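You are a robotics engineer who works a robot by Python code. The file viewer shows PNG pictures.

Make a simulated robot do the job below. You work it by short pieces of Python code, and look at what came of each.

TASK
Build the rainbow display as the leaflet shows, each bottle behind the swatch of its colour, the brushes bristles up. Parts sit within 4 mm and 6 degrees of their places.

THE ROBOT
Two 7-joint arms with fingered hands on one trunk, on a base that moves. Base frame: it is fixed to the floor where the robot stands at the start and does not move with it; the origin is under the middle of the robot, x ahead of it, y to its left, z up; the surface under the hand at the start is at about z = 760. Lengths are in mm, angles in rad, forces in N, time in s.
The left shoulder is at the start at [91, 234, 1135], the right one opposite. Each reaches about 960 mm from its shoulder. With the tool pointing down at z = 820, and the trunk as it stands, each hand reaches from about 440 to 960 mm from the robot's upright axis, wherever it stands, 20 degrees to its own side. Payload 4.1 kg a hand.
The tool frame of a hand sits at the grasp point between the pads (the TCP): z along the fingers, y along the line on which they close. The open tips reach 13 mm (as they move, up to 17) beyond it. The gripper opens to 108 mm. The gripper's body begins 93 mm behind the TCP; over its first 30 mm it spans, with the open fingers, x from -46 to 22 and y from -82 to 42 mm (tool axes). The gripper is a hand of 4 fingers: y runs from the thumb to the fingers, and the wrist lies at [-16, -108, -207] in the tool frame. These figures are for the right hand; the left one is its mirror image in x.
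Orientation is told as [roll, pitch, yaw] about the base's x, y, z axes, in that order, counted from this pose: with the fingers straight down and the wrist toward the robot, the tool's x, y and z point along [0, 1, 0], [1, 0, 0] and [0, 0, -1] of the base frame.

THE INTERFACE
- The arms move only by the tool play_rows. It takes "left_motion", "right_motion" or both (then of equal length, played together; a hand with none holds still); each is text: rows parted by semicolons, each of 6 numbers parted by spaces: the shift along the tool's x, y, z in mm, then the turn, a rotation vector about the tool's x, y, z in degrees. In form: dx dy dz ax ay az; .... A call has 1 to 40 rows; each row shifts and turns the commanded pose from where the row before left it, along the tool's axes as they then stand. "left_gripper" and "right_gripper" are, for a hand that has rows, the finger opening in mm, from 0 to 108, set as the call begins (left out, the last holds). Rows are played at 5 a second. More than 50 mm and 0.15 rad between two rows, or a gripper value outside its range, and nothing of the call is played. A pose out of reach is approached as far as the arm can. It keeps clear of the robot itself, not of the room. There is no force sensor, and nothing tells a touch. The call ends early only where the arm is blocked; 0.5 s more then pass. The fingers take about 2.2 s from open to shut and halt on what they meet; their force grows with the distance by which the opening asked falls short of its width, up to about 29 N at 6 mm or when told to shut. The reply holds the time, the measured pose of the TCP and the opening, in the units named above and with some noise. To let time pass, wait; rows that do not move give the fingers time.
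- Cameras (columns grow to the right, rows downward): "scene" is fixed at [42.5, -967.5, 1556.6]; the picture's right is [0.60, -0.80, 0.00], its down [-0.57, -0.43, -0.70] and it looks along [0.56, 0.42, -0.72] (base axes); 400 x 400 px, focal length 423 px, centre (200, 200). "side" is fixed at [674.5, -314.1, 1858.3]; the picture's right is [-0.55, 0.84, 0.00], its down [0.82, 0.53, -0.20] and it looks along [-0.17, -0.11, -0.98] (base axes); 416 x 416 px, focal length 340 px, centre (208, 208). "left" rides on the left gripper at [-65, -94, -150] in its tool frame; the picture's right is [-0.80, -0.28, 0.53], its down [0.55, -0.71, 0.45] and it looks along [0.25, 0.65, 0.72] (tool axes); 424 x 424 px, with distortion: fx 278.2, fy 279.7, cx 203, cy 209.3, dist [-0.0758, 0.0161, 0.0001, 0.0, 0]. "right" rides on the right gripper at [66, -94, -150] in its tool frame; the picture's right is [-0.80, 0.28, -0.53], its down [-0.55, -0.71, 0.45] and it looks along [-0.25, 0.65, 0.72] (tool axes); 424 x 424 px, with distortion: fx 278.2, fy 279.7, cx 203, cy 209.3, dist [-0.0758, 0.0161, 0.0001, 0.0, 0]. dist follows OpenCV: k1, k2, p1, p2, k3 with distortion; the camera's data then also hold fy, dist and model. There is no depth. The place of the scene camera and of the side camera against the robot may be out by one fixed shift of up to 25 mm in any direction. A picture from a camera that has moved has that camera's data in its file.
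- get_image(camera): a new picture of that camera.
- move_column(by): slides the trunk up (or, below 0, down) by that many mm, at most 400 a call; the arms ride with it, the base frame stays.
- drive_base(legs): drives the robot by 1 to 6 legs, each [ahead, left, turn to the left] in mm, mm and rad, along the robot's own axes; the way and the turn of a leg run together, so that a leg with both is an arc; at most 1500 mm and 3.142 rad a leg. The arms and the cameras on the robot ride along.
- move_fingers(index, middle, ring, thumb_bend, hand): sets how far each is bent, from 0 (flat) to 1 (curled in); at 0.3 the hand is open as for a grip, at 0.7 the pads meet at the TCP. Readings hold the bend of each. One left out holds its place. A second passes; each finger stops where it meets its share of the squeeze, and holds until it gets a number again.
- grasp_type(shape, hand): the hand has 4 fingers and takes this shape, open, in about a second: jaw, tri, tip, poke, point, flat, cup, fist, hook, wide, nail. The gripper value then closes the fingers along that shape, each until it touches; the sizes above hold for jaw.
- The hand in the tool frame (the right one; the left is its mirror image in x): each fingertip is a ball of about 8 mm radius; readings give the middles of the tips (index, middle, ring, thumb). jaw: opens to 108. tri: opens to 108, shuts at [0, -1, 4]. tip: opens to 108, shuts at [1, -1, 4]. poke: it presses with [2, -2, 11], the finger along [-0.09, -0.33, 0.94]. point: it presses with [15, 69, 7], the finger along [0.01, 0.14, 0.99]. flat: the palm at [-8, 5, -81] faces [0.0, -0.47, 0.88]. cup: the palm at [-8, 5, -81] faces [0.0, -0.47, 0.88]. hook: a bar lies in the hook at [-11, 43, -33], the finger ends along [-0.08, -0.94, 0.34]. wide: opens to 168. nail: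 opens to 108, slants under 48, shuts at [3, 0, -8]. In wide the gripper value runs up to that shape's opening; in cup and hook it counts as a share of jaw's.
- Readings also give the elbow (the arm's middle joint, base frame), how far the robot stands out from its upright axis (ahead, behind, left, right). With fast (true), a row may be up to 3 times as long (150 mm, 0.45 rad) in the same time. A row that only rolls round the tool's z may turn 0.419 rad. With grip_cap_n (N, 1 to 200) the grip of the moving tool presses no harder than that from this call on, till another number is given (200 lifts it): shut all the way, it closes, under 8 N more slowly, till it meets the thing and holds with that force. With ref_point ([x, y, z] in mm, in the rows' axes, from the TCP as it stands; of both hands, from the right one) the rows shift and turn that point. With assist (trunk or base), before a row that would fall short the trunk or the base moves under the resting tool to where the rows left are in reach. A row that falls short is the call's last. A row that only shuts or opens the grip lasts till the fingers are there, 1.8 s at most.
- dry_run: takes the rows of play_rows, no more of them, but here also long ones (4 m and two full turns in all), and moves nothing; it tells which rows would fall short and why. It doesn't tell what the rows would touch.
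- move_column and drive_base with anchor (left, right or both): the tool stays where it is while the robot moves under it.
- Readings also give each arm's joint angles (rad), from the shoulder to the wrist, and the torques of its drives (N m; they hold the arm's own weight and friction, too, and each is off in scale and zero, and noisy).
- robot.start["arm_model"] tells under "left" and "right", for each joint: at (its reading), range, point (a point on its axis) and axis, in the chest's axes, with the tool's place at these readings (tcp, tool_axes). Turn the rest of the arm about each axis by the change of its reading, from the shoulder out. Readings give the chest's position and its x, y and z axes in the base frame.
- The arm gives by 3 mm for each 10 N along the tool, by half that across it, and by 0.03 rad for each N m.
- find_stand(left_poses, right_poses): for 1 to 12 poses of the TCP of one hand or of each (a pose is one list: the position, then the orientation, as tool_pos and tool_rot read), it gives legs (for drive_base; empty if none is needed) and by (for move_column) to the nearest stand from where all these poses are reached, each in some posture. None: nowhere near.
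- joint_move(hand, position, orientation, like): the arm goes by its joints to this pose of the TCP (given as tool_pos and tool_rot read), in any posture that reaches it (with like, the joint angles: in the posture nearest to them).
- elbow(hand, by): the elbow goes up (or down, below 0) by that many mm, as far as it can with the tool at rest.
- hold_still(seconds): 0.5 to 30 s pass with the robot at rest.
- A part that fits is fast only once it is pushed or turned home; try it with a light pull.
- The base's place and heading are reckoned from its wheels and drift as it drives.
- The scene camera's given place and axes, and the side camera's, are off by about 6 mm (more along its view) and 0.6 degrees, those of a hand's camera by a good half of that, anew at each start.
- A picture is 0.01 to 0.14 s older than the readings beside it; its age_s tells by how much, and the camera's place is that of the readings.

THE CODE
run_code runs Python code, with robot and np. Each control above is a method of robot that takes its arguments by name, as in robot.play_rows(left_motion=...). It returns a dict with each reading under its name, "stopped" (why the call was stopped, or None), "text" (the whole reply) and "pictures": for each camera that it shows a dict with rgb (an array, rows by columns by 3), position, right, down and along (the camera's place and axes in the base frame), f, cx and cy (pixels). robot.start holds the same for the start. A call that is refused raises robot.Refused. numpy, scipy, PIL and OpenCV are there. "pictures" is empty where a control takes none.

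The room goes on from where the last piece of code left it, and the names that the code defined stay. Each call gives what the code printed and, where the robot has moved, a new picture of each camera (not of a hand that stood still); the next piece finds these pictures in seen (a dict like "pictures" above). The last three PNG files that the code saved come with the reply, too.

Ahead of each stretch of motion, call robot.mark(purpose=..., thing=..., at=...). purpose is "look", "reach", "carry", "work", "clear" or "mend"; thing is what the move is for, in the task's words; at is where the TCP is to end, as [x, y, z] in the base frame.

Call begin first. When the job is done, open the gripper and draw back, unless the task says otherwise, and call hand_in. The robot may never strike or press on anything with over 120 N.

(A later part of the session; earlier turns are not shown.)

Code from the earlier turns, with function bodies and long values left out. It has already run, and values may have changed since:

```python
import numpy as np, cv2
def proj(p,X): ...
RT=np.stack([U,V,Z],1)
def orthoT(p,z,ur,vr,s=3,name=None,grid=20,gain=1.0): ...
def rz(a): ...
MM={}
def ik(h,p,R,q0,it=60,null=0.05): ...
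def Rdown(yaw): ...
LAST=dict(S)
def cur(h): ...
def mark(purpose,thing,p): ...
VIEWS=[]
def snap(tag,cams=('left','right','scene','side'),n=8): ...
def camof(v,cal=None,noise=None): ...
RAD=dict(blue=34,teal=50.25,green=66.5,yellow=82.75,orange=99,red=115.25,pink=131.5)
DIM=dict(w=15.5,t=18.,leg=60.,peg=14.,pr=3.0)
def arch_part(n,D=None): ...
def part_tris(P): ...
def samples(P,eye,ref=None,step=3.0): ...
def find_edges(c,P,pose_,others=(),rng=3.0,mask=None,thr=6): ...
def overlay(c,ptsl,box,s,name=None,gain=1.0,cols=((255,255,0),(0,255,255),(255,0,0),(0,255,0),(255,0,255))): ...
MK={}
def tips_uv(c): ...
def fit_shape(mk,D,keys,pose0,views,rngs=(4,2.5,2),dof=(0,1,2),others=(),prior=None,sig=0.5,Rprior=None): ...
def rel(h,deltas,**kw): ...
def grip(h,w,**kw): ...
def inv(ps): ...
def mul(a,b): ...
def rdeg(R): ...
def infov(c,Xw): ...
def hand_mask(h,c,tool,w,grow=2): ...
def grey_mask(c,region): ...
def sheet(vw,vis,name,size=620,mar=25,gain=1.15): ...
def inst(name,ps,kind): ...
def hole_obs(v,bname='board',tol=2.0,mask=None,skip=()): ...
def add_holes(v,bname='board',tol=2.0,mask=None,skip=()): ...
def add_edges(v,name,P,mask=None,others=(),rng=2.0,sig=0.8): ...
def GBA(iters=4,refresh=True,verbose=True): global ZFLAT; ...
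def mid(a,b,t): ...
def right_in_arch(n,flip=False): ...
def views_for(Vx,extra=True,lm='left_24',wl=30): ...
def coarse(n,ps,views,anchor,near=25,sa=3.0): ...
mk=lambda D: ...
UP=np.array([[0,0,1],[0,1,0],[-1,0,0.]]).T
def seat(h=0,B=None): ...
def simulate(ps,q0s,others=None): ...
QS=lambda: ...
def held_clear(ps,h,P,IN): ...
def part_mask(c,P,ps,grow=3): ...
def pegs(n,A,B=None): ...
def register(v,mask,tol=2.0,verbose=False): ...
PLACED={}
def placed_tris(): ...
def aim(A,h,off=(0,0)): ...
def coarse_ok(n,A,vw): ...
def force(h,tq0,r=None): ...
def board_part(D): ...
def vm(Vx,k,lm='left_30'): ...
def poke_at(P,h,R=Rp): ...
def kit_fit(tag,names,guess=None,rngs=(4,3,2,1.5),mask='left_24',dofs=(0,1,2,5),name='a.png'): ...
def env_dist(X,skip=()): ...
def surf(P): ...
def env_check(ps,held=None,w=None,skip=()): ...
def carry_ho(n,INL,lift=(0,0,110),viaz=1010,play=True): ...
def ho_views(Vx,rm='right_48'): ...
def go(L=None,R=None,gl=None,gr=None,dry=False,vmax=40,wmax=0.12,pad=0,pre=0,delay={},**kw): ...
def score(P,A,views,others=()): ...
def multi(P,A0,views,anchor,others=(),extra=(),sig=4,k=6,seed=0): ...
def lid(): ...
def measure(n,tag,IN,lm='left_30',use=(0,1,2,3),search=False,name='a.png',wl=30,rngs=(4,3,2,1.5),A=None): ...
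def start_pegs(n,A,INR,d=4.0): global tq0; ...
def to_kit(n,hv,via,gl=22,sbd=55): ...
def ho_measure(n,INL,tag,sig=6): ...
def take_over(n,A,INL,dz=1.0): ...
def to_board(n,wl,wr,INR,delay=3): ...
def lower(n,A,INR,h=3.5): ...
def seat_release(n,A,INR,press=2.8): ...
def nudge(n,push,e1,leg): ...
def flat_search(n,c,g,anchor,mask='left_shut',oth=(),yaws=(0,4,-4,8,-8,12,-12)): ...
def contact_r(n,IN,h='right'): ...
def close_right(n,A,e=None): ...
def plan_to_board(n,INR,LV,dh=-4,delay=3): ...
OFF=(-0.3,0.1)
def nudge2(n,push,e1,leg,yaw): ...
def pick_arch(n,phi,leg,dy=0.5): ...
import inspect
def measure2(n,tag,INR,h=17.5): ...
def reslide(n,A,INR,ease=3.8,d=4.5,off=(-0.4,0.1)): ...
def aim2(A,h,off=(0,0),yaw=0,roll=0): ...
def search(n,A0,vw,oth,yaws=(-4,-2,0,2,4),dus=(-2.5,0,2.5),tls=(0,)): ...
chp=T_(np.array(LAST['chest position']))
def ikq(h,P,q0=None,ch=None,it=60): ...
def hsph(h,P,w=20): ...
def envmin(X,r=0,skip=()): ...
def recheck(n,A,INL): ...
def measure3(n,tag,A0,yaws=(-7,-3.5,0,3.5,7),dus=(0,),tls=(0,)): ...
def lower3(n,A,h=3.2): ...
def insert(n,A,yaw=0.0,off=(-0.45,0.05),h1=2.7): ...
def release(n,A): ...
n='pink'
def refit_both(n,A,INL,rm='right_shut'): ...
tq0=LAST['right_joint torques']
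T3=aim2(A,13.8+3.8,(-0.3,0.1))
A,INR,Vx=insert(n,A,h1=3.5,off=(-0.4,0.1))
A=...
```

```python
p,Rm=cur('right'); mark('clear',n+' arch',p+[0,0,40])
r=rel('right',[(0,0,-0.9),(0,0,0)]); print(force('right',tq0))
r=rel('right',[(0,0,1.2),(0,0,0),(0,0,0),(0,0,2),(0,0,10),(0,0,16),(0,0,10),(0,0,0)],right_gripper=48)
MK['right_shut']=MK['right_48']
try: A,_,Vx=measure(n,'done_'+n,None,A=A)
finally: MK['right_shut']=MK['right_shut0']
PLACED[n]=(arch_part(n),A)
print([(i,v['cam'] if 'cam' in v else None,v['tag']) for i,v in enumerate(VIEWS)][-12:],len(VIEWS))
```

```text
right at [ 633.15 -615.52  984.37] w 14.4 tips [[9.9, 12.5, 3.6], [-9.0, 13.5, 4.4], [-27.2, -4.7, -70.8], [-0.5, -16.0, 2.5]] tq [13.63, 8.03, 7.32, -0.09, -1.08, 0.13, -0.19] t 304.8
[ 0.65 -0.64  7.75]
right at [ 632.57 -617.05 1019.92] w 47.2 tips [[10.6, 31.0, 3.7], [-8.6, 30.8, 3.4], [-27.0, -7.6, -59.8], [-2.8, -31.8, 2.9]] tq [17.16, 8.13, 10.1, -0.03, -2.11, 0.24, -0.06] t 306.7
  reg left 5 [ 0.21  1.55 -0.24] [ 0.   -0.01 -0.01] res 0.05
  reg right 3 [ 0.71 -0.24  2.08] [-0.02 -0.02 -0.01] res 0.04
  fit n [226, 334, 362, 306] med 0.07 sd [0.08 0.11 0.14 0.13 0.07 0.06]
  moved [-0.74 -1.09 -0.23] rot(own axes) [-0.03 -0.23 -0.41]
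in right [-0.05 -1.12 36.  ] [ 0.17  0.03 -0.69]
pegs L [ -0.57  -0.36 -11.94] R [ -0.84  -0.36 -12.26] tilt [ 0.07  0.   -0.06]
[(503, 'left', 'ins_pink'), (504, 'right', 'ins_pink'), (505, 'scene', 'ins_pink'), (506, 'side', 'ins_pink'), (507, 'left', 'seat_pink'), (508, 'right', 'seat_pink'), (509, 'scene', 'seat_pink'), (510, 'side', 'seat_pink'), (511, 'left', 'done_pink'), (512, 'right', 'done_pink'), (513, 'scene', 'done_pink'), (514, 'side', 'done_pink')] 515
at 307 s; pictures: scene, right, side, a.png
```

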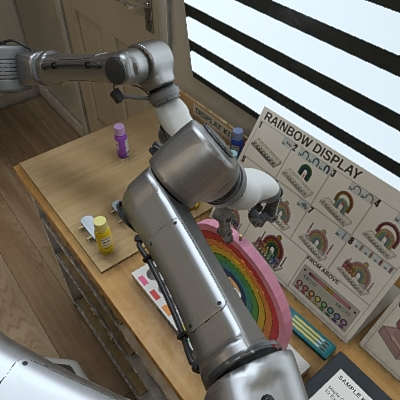

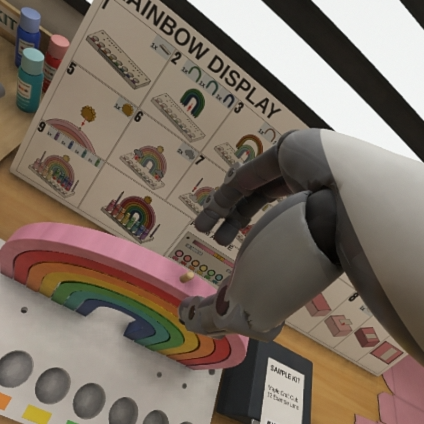

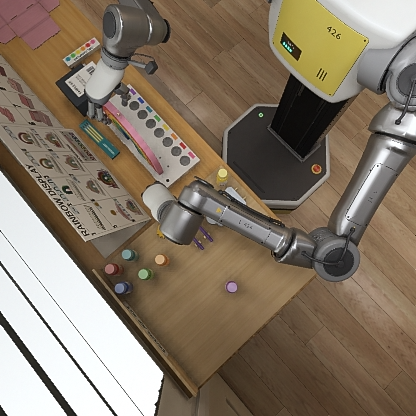

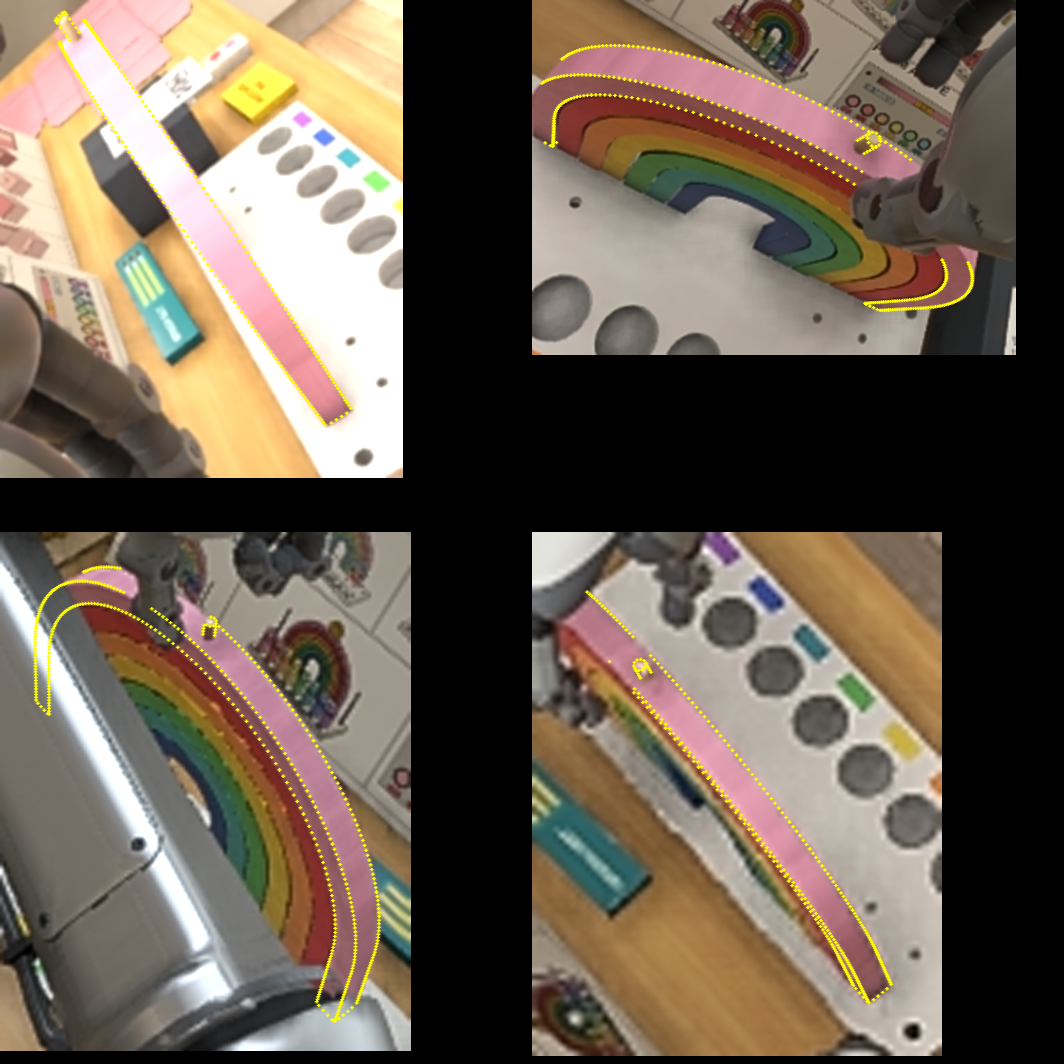

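```python
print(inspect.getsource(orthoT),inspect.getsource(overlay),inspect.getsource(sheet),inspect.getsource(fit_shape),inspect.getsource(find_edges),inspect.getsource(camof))
from PIL import Image
def V(tag,cam): return [v for v in VIEWS if v['tag']==tag and v['cam']==cam][-1]
def crop3(c,X,half,size=330):
    uv=proj(c,np.array([X],float))[0]; d=np.linalg.norm(np.array(X)-c['position']) if 'position' in c else 0
    h=half*c['f']/d; im=Image.fromarray(np.clip(c['rgb'],0,255).astype(np.uint8))
    return im.transform((size,size),Image.EXTENT,(uv[0]-h,uv[1]-h,uv[0]+h,uv[1]+h),Image.BICUBIC)
def tiles(ims,name,nc=3):
    s=ims[0].size[0]; nr=(len(ims)+nc-1)//nc; o=Image.new('RGB',(nc*s,nr*s))
    for i,m in enumerate(ims): o.paste(m,((i%nc)*s,(i//nc)*s))
    o.save(name)
c=camof(V('done_pink','left')); print(c.keys())
L_=[('done_pink','left'),('low_red','left'),('low_orange','left'),('hv_red','left'),('grip_red','left'),('ho_orange','right'),('ho_red','right'),('grip_pink','scene'),('grip_red','side')]
tiles([crop3(camof(V(*t)),(746,-334,778),42) for t in L_],'a.png')
```

```text
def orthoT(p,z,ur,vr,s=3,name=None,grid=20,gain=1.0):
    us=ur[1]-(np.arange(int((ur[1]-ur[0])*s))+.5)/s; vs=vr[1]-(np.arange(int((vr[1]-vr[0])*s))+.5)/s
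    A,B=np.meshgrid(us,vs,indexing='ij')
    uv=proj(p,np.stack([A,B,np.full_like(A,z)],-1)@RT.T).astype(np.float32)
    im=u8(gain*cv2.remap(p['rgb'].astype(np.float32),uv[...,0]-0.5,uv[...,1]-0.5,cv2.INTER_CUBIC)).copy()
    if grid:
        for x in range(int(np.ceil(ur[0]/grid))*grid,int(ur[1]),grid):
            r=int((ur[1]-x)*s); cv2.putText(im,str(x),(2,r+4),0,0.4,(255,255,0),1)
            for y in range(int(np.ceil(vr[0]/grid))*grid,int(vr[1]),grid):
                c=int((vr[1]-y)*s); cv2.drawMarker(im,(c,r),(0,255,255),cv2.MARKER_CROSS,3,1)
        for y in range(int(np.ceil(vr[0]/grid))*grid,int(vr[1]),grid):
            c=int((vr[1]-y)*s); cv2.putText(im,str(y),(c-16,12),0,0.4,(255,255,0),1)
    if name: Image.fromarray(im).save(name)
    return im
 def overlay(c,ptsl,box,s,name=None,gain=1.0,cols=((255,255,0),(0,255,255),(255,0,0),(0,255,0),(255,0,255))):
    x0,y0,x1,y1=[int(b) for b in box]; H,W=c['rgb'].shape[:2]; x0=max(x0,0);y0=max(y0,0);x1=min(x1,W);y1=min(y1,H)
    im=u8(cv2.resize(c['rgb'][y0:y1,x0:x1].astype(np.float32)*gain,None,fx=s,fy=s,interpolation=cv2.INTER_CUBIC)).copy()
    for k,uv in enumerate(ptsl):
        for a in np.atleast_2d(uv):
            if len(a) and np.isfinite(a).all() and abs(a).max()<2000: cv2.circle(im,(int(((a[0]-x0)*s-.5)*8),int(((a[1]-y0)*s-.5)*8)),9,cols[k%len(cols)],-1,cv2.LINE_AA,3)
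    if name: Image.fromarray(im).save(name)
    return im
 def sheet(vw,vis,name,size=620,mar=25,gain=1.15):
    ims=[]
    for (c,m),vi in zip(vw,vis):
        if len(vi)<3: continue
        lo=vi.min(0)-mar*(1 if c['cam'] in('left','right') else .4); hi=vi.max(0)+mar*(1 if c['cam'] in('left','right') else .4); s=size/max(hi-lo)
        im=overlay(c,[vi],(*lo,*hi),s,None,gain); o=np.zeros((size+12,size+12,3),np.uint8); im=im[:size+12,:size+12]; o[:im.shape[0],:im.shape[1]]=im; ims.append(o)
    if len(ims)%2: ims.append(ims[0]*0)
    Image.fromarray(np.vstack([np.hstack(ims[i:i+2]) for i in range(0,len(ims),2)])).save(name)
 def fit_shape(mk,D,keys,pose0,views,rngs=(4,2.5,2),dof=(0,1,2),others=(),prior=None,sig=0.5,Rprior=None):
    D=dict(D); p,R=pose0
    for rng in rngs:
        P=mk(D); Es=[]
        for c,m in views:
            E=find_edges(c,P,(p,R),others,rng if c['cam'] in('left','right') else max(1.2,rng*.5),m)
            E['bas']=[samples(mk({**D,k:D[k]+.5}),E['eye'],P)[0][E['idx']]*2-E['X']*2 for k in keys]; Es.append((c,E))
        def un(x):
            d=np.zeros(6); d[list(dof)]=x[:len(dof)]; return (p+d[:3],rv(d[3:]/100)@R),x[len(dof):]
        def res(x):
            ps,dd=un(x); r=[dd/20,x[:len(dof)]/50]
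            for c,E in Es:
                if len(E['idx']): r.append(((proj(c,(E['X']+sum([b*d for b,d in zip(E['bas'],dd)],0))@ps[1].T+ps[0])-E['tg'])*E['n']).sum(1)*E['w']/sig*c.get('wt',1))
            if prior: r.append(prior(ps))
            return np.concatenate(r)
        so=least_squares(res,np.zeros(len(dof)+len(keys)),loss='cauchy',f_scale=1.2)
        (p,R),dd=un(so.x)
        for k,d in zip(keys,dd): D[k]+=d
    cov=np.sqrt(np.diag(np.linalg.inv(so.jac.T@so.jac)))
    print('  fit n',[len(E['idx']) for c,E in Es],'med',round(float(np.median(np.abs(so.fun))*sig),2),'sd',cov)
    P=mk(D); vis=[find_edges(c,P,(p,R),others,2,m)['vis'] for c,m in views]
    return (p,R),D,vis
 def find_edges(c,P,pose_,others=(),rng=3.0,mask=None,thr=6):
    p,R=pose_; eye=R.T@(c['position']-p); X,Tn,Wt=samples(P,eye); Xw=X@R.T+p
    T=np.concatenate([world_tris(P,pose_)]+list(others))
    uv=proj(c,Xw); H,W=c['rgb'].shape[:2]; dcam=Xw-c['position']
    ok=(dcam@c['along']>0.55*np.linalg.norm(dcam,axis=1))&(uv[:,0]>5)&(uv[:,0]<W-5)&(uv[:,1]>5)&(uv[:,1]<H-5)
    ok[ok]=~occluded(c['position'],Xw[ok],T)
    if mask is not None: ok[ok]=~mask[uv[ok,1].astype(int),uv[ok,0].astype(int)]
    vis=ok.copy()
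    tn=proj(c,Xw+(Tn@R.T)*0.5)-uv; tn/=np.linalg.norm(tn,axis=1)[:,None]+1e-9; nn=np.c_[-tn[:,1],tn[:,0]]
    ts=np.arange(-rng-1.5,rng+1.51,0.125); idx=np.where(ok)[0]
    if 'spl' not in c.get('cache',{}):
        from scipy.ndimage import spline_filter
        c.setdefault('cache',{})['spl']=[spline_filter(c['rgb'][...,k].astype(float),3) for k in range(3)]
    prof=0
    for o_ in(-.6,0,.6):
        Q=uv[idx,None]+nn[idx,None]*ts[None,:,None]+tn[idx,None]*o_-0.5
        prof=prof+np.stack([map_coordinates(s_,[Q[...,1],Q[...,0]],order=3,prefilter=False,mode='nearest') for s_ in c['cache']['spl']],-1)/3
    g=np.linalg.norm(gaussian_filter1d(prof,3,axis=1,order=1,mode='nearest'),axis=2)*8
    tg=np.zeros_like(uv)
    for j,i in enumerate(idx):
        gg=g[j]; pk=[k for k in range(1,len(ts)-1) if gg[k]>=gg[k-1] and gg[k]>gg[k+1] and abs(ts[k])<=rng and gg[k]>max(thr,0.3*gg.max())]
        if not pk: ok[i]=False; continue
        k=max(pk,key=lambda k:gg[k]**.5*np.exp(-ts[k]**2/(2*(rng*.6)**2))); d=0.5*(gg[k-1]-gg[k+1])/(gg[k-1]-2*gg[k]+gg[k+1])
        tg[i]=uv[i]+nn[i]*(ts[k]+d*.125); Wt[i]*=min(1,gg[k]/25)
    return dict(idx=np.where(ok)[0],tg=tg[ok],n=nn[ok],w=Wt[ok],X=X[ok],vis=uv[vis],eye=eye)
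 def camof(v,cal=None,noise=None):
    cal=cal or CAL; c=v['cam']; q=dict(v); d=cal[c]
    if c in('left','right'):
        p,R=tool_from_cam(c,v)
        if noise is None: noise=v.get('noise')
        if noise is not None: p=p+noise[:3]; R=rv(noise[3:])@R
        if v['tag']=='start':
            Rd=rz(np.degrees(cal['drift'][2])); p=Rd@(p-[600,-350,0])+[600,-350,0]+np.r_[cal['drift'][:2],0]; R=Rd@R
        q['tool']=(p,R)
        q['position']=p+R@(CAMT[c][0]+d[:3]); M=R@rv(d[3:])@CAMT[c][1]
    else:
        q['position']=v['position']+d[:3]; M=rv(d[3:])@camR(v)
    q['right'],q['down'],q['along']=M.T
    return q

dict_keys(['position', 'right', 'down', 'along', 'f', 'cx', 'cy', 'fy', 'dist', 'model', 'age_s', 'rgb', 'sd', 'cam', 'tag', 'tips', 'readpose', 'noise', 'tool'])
at 307 s; pictures: a.png
```

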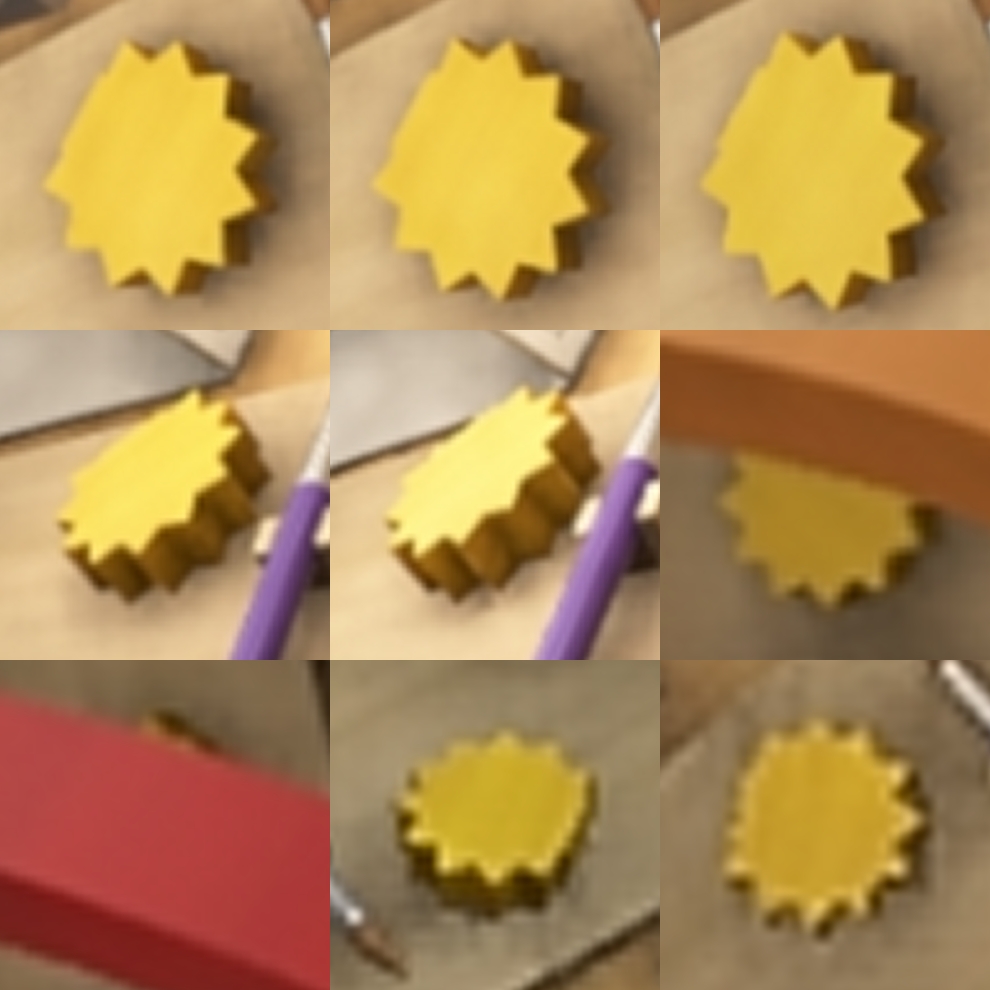

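```python
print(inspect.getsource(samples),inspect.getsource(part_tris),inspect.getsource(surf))
ims=[orthoT(camof(V(*t)),785,(706,786),(-374,-294),6,None,20,1.1) for t in[('done_pink','left'),('low_orange','left')]]
Image.fromarray(np.hstack(ims)).save('a.png')
```

```text
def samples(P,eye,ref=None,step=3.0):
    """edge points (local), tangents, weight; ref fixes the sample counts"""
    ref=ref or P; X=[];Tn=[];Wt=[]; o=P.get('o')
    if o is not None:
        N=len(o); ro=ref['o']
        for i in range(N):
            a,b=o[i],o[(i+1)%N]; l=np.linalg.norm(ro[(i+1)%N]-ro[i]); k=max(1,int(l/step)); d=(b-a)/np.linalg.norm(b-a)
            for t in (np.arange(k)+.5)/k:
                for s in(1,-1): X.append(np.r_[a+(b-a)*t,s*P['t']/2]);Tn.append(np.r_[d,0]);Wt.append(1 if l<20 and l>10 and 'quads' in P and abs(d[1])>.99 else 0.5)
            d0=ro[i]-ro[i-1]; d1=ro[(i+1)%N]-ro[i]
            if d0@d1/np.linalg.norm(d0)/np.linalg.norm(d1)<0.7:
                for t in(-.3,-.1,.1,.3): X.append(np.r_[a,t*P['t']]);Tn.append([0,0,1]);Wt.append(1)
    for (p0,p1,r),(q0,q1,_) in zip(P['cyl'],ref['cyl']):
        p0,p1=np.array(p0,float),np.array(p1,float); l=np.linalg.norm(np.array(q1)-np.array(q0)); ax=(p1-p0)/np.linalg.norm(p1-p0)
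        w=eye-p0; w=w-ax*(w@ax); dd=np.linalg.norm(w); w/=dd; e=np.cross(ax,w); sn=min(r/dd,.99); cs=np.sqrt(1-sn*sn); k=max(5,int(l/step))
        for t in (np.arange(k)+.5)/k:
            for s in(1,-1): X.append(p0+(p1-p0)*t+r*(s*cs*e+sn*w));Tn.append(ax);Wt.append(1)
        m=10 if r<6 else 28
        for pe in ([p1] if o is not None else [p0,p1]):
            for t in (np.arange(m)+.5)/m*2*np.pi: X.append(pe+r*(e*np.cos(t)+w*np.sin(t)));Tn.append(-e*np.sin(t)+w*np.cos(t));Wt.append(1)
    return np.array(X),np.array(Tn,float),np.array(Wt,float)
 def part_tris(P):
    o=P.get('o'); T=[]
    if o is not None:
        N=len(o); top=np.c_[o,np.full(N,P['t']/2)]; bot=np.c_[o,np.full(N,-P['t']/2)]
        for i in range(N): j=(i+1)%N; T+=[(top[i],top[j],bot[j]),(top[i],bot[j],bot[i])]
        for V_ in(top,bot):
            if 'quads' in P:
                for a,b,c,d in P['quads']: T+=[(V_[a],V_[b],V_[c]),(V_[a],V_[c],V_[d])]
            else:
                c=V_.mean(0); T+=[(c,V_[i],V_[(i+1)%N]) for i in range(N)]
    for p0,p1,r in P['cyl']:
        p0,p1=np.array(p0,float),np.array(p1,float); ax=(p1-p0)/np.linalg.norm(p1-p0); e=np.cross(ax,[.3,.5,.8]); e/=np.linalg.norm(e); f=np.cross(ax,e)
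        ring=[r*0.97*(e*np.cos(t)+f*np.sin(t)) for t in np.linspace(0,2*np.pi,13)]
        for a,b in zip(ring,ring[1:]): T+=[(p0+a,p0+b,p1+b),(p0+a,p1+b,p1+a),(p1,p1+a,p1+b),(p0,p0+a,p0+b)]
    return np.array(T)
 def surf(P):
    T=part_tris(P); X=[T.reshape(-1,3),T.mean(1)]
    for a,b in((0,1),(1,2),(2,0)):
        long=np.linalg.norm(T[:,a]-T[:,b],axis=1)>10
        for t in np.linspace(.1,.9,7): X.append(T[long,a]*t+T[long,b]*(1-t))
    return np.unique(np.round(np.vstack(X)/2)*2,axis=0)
at 307 s; pictures: a.png
```

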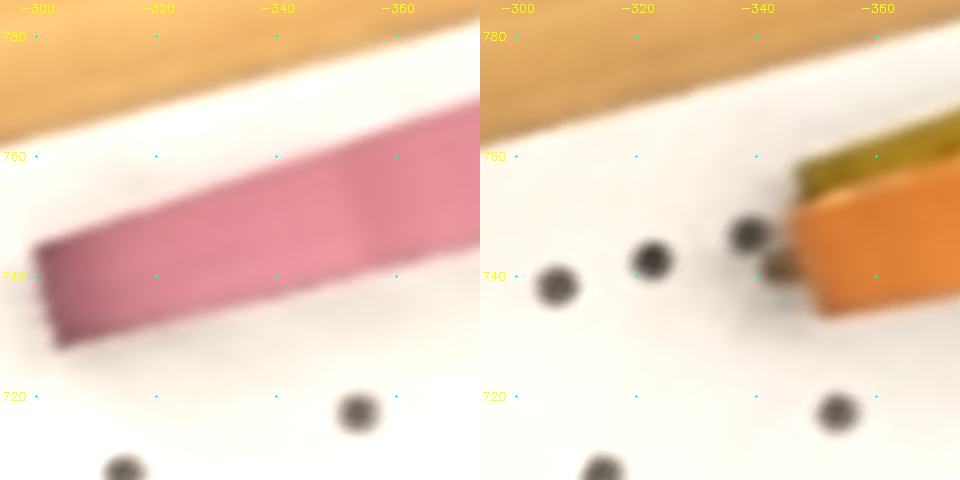

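```python
def orth(c,z,ur,vr,s=3,name=None,grid=20,gain=1.0):
    q=dict(c)
    for k in('position','right','down','along'): q[k]=RT@c[k]
    return orthoT(q,z,ur,vr,s,name,grid,gain)
ims=[orth(camof(V(*t)),785,(706,786),(-374,-294),6,None,20,1.1) for t in[('done_pink','left'),('low_orange','left')]]
Image.fromarray(np.hstack(ims)).save('a.png')
```

```text
at 307 s; pictures: a.png
```

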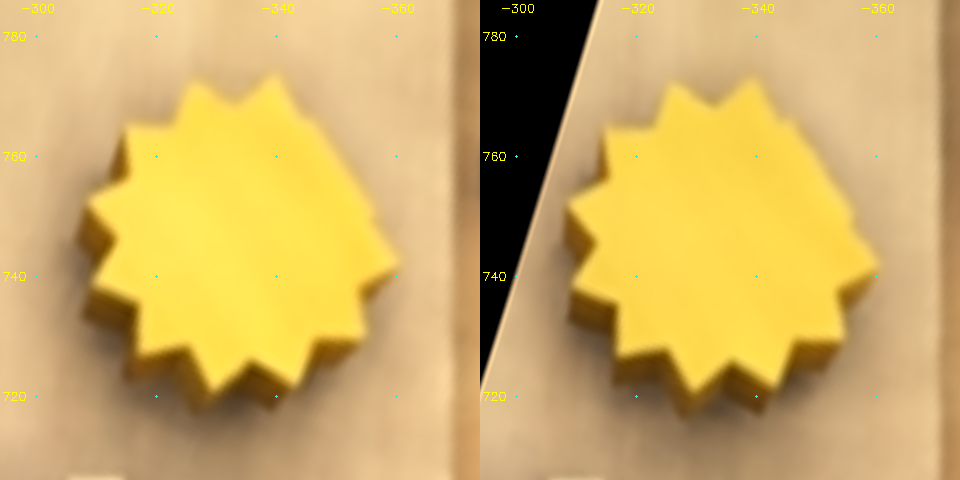

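```python
def sun_part(D):
    pts=[]
    for k in range(-10,11):
        a=np.radians(15*k); r=D['R'] if k%2 else D['r']; pts.append([r*np.cos(a),r*np.sin(a)])
    f=D['f']; a=np.array(pts[-1]); b=D['R']*np.array([np.cos(np.radians(165)),np.sin(np.radians(165))]); t=(-f-a[0])/(b[0]-a[0]); e=a+(b-a)*t
    pts+=[list(e),[e[0],-e[1]]]
    return dict(o=np.array(pts),t=D['t'],cyl=[])
DS=dict(R=27,r=21,f=20.3,t=15.5)
vs=[(camof(V(*t)),None) for t in[('done_pink','left'),('low_red','left'),('low_orange','left'),('hv_red','left'),('grip_red','left'),('grip_pink','scene'),('grip_red','side')]]
for c,m in vs[5:]: c['wt']=0.3
ps,DS,vis=fit_shape(sun_part,DS,['R','r','f','t'],(np.array([746.3,-334,777.5]),rz(123.5)),vs,rngs=(3,2,1.5,1.2),dof=(0,1,2,5))
print(ps[0],rdeg(ps[1]),DS); SUN=ps; sheet(vs[:6],vis[:6],'a.png',size=380,mar=8)
```

```text
fit n [105, 100, 101, 100, 92, 117, 115] med 0.09 sd [0.13 0.08 0.21 0.31 0.07 0.13 0.27 0.34]
[ 747.02 -334.47  777.67] [  0.     0.   123.72] {'R': np.float64(26.85413085359807), 'r': np.float64(20.8875199843487), 'f': np.float64(19.954182073269433), 't': np.float64(15.500387776645745)}
at 307 s; pictures: a.png
```

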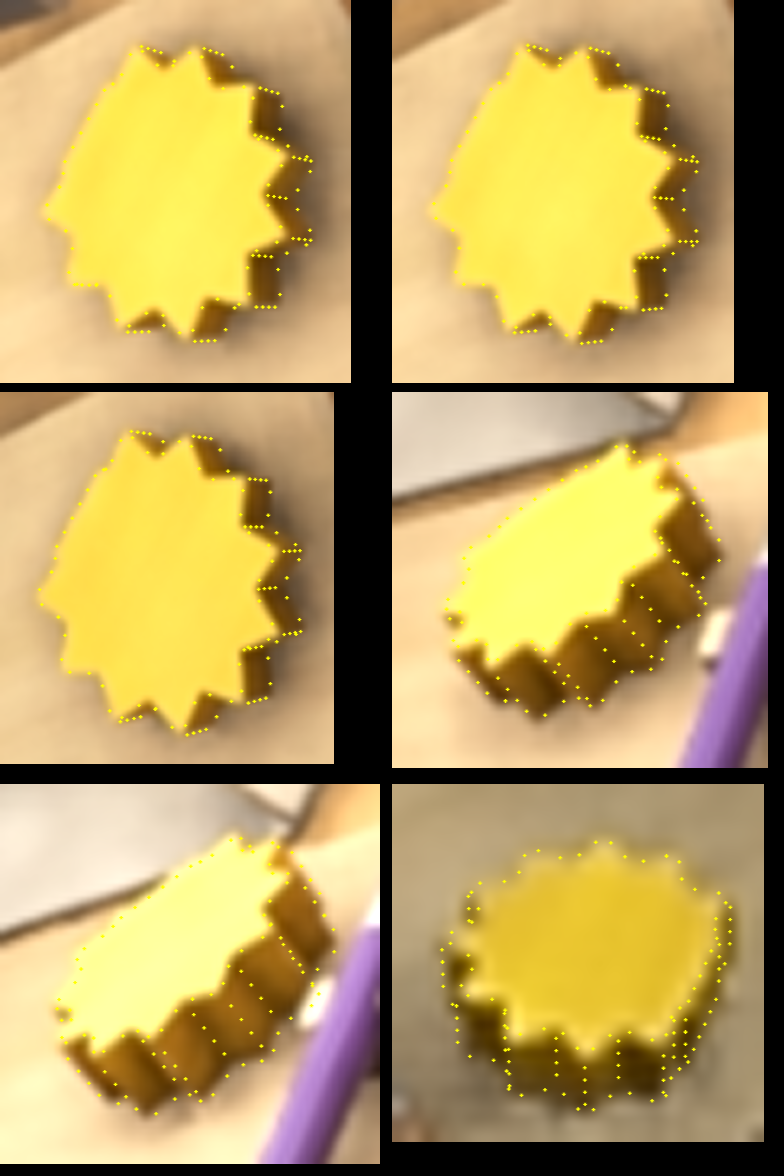

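```python
PS=sun_part(DS); print(UP,DIM)
# ball seats in the notches
def ball_seat(a,rb=8):
    rr=np.linspace(22,40,181); o=PS['o']; E=np.vstack([o[i]+(o[(i+1)%len(o)]-o[i])*t for i in range(len(o)) for t in np.linspace(0,1,30)])
    d=np.array([np.linalg.norm(E-r*np.array([np.cos(a),np.sin(a)]),axis=1).min() for r in rr]); return rr[np.argmax(d>=rb)]
print(ball_seat(np.pi/2),ball_seat(np.pi/2,6))
Rg=Rdown(-90+10.0); gS=(np.array([0,0,4.0]),Rg)
# put the thumb-index line through the sun's centre
mid_=np.array([(-9.2+3.2)/2,-0.3,0]); gS=(gS[0]-Rg@mid_,Rg); print(gS[0])
for t in([-9.2,31,4],[8.5,30,4],[3.2,-31.5,3.3]): q=gS[0]+Rg@t; print(np.round(q,1),np.hypot(*q[:2]),np.degrees(np.arctan2(q[1],q[0])))
GS=mul(SUN,gS); print(GS[0],rdeg(GS[1]@Rdown(0).T))
def sun_seat(h=0): return mul(PLACED['pink'][1],(np.array([RAD['pink']+DIM['w']/2+DS['f']+h,0,0]),np.eye(3)))
TS=mul(sun_seat(16),gS); print(TS)
q1,e1,m1=ikq('left',GS); print(np.round(np.degrees(q1)),e1,np.degrees(m1))
print(np.degrees(MM['left']['rng']).T)
qq=q1
for t in np.linspace(0,1,11):
    P_=mid((GS[0]+[0,0,120],GS[1]),TS,t); P_[0][2]+=80*np.sin(np.pi*t); qq,e2,m2=ik('left',P_[0]-chp,P_[1],qq); print(np.round(P_[0]),np.round(np.degrees(qq)),round(e2),round(np.degrees(m2)))
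```

```text
[[ 0.  0. -1.]
 [ 0.  1.  0.]
 [ 1.  0.  0.]] {'w': 14.3, 't': 17.35, 'leg': 61.7, 'peg': 13.8, 'pr': 3.0}
30.8 28.4
[3.01 0.23 4.  ]
[ -0.7 -31.9   0. ] 31.908149429260224 -91.2042857968603
[ 16.6 -27.8   0. ] 32.408949381305156 -59.216345441560016
[ 0.7 31.8  0.7] 31.810061301418454 88.76071580030234
[ 745.16 -332.1   781.67] [ 0.    0.   43.72]
(array([ 628.26, -617.61, 1029.09]), array([[ 0.  , -0.01,  1.  ],
       [ 0.17, -0.99, -0.01],
       [ 0.99,  0.17, -0.  ]]))
[  37.   -1.  -41.   74.  -13. -101.   89.] 4.2706762924823883e-13 13.958344305237402
[[ -66.  -23. -147.    2. -164. -115. -172.]
 [ 170.  147.  147.  144.  164.  115.  172.]]
[ 745. -332.  902.] [  40.  -13.  -23.   81.  -30. -109.   68.] 0 6
[ 733. -361.  939.] [  40.  -15.  -28.   83.  -39. -108.   59.] 0 7
[ 722. -389.  974.] [  40.  -16.  -35.   85.  -44. -106.   52.] 0 7
[ 710. -418. 1005.] [  40.  -15.  -42.   87.  -48. -103.   44.] 0 8
[ 698. -446. 1029.] [ 40. -14. -48.  88. -51. -99.  37.] 0 9
[ 687. -475. 1045.] [ 41. -13. -55.  90. -52. -95.  31.] 0 10
[ 675. -503. 1054.] [ 41. -10. -60.  92. -53. -89.  25.] 0 13
[ 663. -532. 1056.] [ 42.  -7. -66.  94. -52. -83.  20.] 0 16
[ 652. -561. 1051.] [ 43.  -4. -71.  94. -51. -76.  15.] 0 19
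[ 640. -589. 1041.] [ 45.  -1. -75.  95. -50. -68.  11.] 0 22
[ 628. -618. 1029.] [ 47.   2. -79.  95. -48. -60.   6.] 0 25
at 307 s; pictures: none, as the robot has not moved
```

```python
RV=(np.array([678,-782,985.]),Rdown(88))
hv=(GS[0]+[0,0,36],GS[1]); pl=cur('left'); pr=cur('right')
wl=[(np.array([715,-335,915.]),Rdown(-25)),(np.array([742,-332,868.]),Rdown(28)),(*hv,20)]
wr=[(np.array([650,-690,1035.]),Rdown(30)),RV]
ps=go(L=wl,R=wr,dry=True,wmax=0.145); simulate(ps,QS()); env_check(ps,w={'left':58,'right':48})
_=go(L=wl+[GS],dry=True,wmax=0.145)
```

```text
19 rows; every row is in reach
arm-arm clearance [197, 203, 214, 230, 247, 263, 277, 291, 289, 280, 272, 264, 259, 255, 255, 258, 262, 265, 266]
 env left hand (19, 'b_orange', 14) held (1000000000.0,)
 env right hand (22, 'p_pink', 1) held (1000000000.0,)
20 rows; every row is in reach
at 307 s; pictures: scene, side
```

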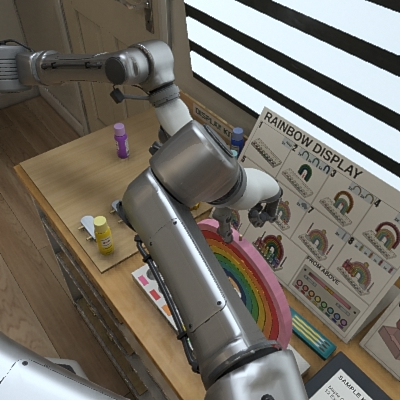

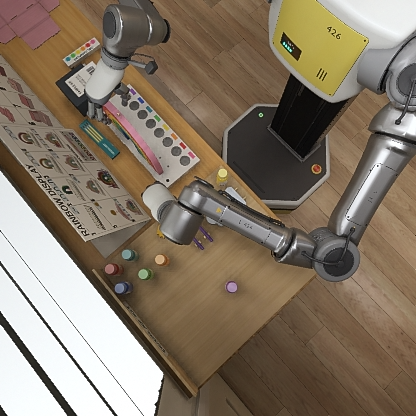

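```python
print(envmin(*hsph('left',GS,58)))
mark('reach','sun',GS[0])
r=go(L=wl,R=wr,gl=58,wmax=0.145,pad=1,grip_cap_n=15); print(r['left_fingertips'])
Vx=snap('hv_sun'); c=camof(Vx['left'])
ps,_,vis=fit_shape(lambda D:PS,{},[],SUN,[(c,hand_mask('left',c,c['tool'],58,0))],rngs=(7,5,3,2),dof=(0,1,2,5),prior=lambda p:np.array([(p[0][2]-777.5)/0.7]))
print(ps[0],ps[0]-SUN[0],rdeg(ps[1]))
uv=proj(c,np.array([ps[0]]))[0]; overlay(c,[vis[0],tips_uv(c)],(uv[0]-80,uv[1]-110,uv[0]+80,uv[1]+60),5,'a.png',1.1)
```

```text
('b_orange', 22)
left at [ 743.49 -330.98  817.08] err [-1.67  1.11 -0.59] rot err [ 0.1  -0.   -0.12] w 55.4 q [  44.    6.  -52.   81.    1. -108.   97.] t 311.0
right at [ 676.92 -779.94  986.6 ] err [-1.08  2.06  1.6 ] rot err [ 0.42 -0.1   0.02] w 47.2 q [ 49.  78. -42.  91. 121. -78. -67.] t 311.0
[[-8.7, 35.9, 4.4], [9.5, 36.0, 4.9], [26.9, -7.7, -60.7], [4.6, -37.3, 2.7]]
  fit n [85] med 0.09 sd [0.15 0.33 0.57 0.52]
[ 745.07 -334.33  777.54] [-1.95  0.14 -0.12] [  0.     0.   124.02]
at 311 s; pictures: scene, right, left, side, a.png
```

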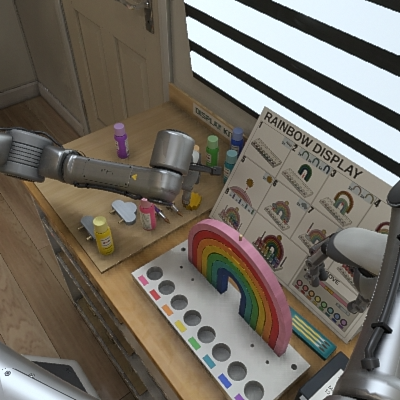

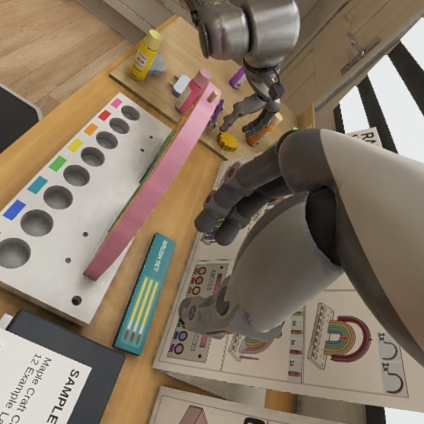

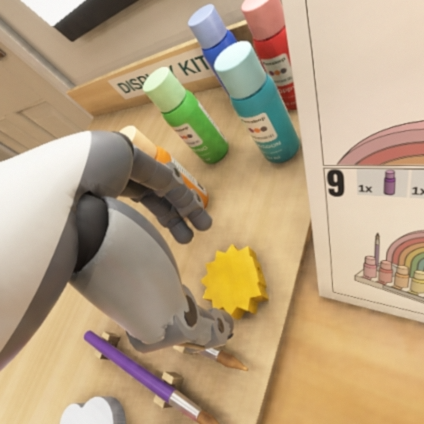

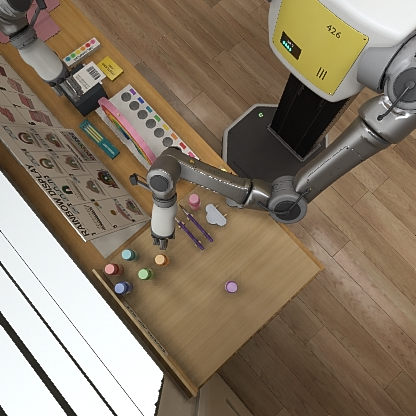

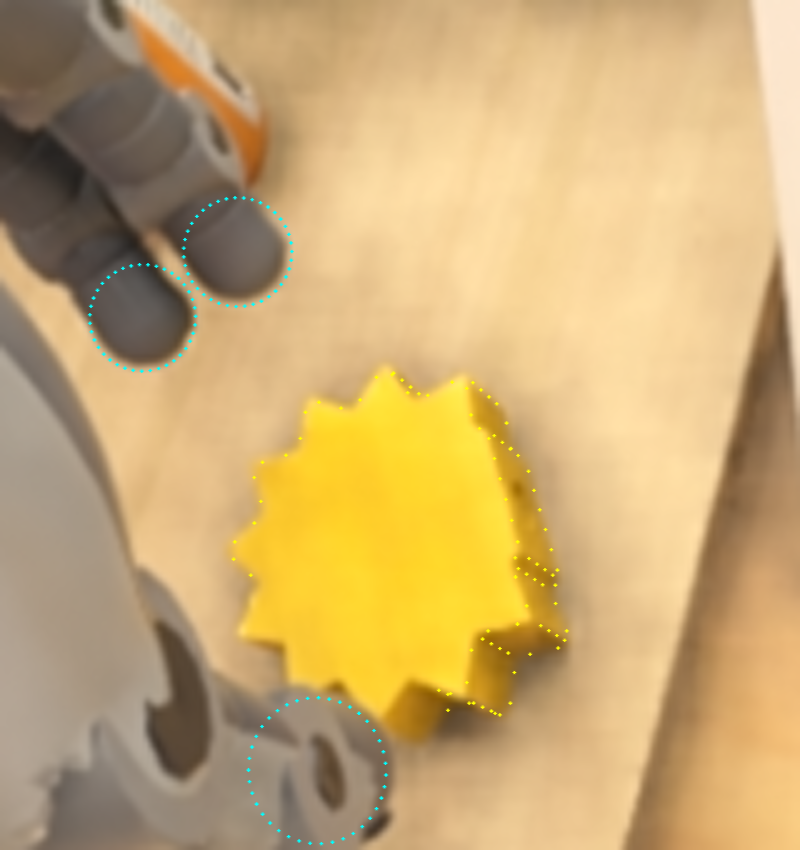

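```python
SUN=ps; gS=(gS[0]*[1,1,0]+[0,0,5.4],gS[1]); GS=mul(SUN,gS)
d=mul(GS,inv(c['tool'])); G=mul(d,cur('left'))   # same shift as the camera saw
print(G[0],GS[0])
r=go(L=[(G[0]+[0,0,12],G[1],12),(*G,8)],wmax=0.05); print(r['left_fingertips'])
r=grip('left',0)
Vx=snap('grip_sun'); c=camof(Vx['left'])
g=mul(c['tool'],inv(gS))
ps,_,vis=fit_shape(lambda D:PS,{},[],g,[(c,hand_mask('left',c,c['tool'],44,0))],rngs=(5,3,2),dof=range(6),prior=lambda p:np.r_[(p[0][2]-777.6)/0.7,p[1][:2,2]/0.03])
print(ps[0],ps[0]-SUN[0],rdeg(ps[1])); INS=mul(inv(c['tool']),ps)
uv=proj(c,np.array([ps[0]]))[0]; overlay(c,[vis[0],tips_uv(c)],(uv[0]-80,uv[1]-90,uv[0]+80,uv[1]+80),5,'a.png',1.1)
I=inv(INS); print([np.round(I[0]+I[1]@np.array(t),1) for t in LAST['left_fingertips']])
```

```text
[ 743.2  -331.96  782.93] [ 743.2  -331.97  782.94]
left at [ 744.38 -332.24  781.54] err [ 1.18 -0.28 -1.39] rot err [0.23 0.03 0.02] w 57.0 q [  43.    6.  -54.   78.    1. -104.   99.] t 312.5
[[-8.7, 35.9, 4.4], [9.5, 36.0, 4.9], [26.9, -7.7, -60.7], [4.6, -37.3, 2.7]]
left w 46.3 tips [[-8.9, 29.9, 4.8], [9.8, 26.7, 4.0], [26.9, -7.7, -60.7], [3.3, -33.9, 3.7]] at [ 744.5  -331.98  781.55] t 313.4
  fit n [57] med 0.07 sd [0.26 0.57 0.83 1.59 1.57 0.68]
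[ 744.77 -336.36  777.22] [-0.3  -2.03 -0.33] [  0.3   -0.13 124.05]
[array([  0.2, -33.2,  -0.4]), array([ 18.1, -26.8,   0.4]), array([29. , 10.2, 65. ]), array([ 1.2, 31.7,  0.6])]
at 313 s; pictures: scene, left, side, a.png
```

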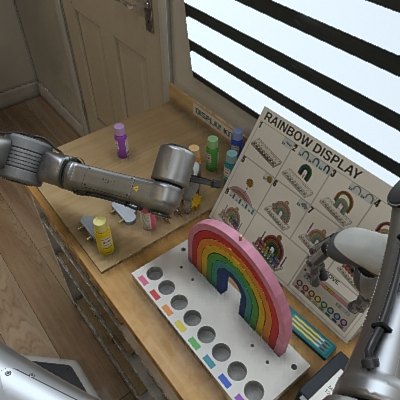

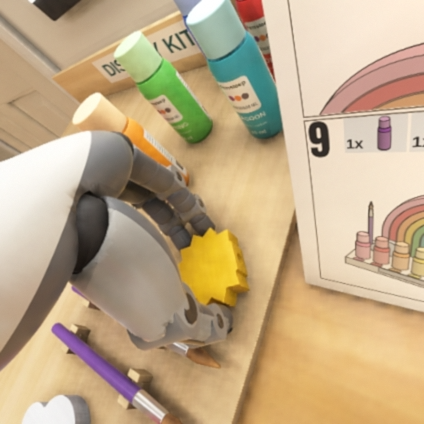

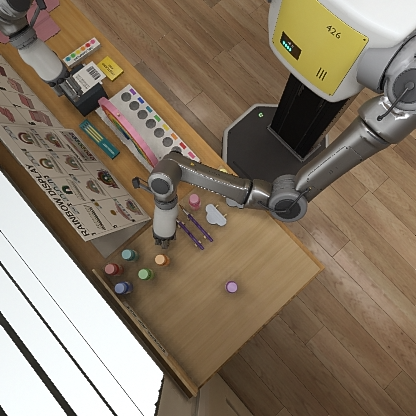

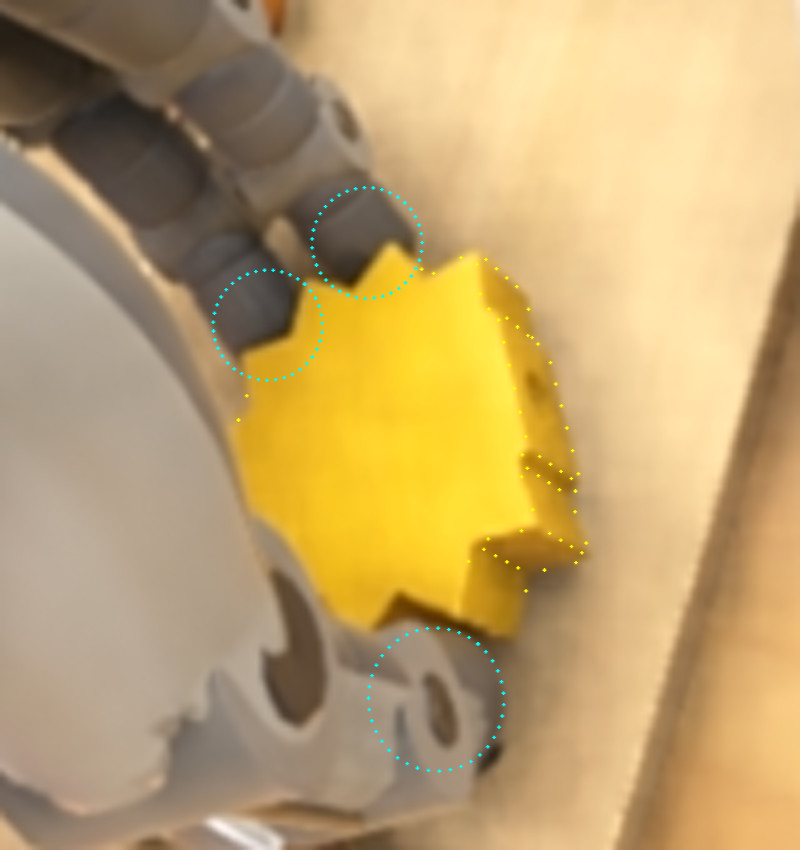

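```python
TS=mul(sun_seat(22),inv(INS)); p0,R0_=cur('left')
a=(p0+[-6,-6,70],R0_); a=(a[0],mid((p0,R0_),TS,0.06)[1])
m1=mid(a,TS,0.35); m1=(np.array([712,-400,975.]),m1[1]); m2=mid(a,TS,0.8); m2=(np.array([648,-560,1058.]),m2[1])
wp=[(p0+[0,0,20],R0_,18),(*a,30),m1,m2,(*TS,22)]
ps=go(L=wp,dry=True,wmax=0.13); simulate(ps,QS()); env_check(ps,('left',PS,INS),w={'left':46}); print(TS[0])
```

```text
23 rows; every row is in reach
arm-arm clearance [275, 273, 262, 247, 230, 215, 206, 202, 201, 202, 205, 208, 211, 195, 177, 160, 143, 128, 114, 103, 95, 87, 85]
 env left hand (26, 'b_orange', 1) held (11, 'p_pink', 22)
[ 627.93 -620.07 1035.88]
at 313 s; pictures: scene, side
```

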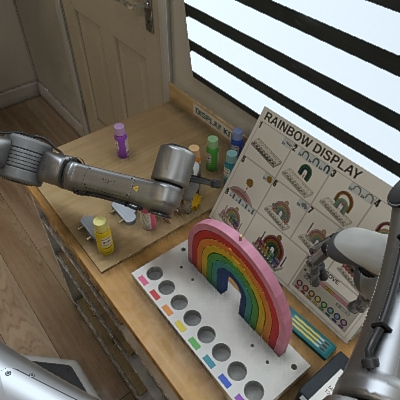

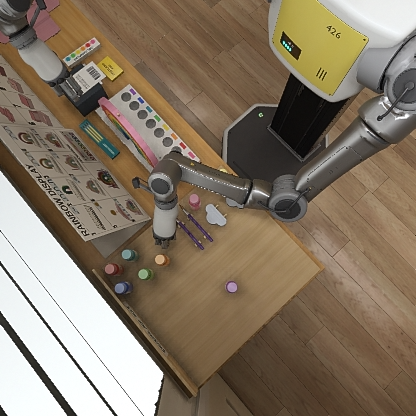

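```python
mark('carry','sun',TS[0]); r=go(L=wp,wmax=0.13,pad=2); print(r['left_fingertips'])
Vx=snap('pre_sun'); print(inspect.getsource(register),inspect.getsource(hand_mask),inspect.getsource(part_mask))
cs=[camof(Vx[k]) for k in('left','right','scene','side')]; S0=mul(cs[0]['tool'],INS)
ims=[]
for c in cs:
    v1=find_edges(c,PS,S0,placed_tris(),2)['vis']; v2=find_edges(c,*PLACED['pink'],placed_tris(),2)['vis']
    uv=proj(c,np.array([S0[0]-[0,0,15]]))[0]; h=60*c['f']/np.linalg.norm(S0[0]-c['position'])
    im=overlay(c,[v1,v2],(uv[0]-h,uv[1]-h,uv[0]+h,uv[1]+h),500/(2*h),None,1.1); ims.append(Image.fromarray(im).crop((0,0,500,500)))
tiles(ims,'a.png',2)
```

```text
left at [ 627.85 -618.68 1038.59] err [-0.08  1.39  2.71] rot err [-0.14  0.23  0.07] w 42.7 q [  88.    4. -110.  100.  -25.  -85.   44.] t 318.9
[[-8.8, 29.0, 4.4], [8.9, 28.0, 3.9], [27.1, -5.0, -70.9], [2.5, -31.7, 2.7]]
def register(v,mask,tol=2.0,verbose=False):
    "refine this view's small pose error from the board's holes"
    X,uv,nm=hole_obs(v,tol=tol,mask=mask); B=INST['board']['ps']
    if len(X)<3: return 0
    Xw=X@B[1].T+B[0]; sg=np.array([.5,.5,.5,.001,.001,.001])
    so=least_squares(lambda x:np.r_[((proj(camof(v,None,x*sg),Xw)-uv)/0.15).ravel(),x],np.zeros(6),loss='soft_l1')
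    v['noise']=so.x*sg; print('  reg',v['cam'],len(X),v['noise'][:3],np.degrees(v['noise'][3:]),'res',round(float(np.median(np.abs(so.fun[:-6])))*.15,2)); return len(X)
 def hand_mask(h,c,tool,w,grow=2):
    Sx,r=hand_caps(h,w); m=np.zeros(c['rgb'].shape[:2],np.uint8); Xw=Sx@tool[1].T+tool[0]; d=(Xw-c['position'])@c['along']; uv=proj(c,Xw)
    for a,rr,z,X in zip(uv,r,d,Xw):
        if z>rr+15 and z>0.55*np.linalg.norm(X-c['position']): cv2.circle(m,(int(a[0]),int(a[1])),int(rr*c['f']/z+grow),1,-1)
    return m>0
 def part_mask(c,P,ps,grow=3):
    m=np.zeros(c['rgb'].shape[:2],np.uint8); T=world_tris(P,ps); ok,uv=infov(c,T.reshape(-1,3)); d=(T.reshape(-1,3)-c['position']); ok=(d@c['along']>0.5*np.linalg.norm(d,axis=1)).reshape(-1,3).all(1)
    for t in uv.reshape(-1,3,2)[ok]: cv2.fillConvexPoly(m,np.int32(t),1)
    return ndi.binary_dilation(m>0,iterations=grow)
at 319 s; pictures: scene, left, side, a.png
```

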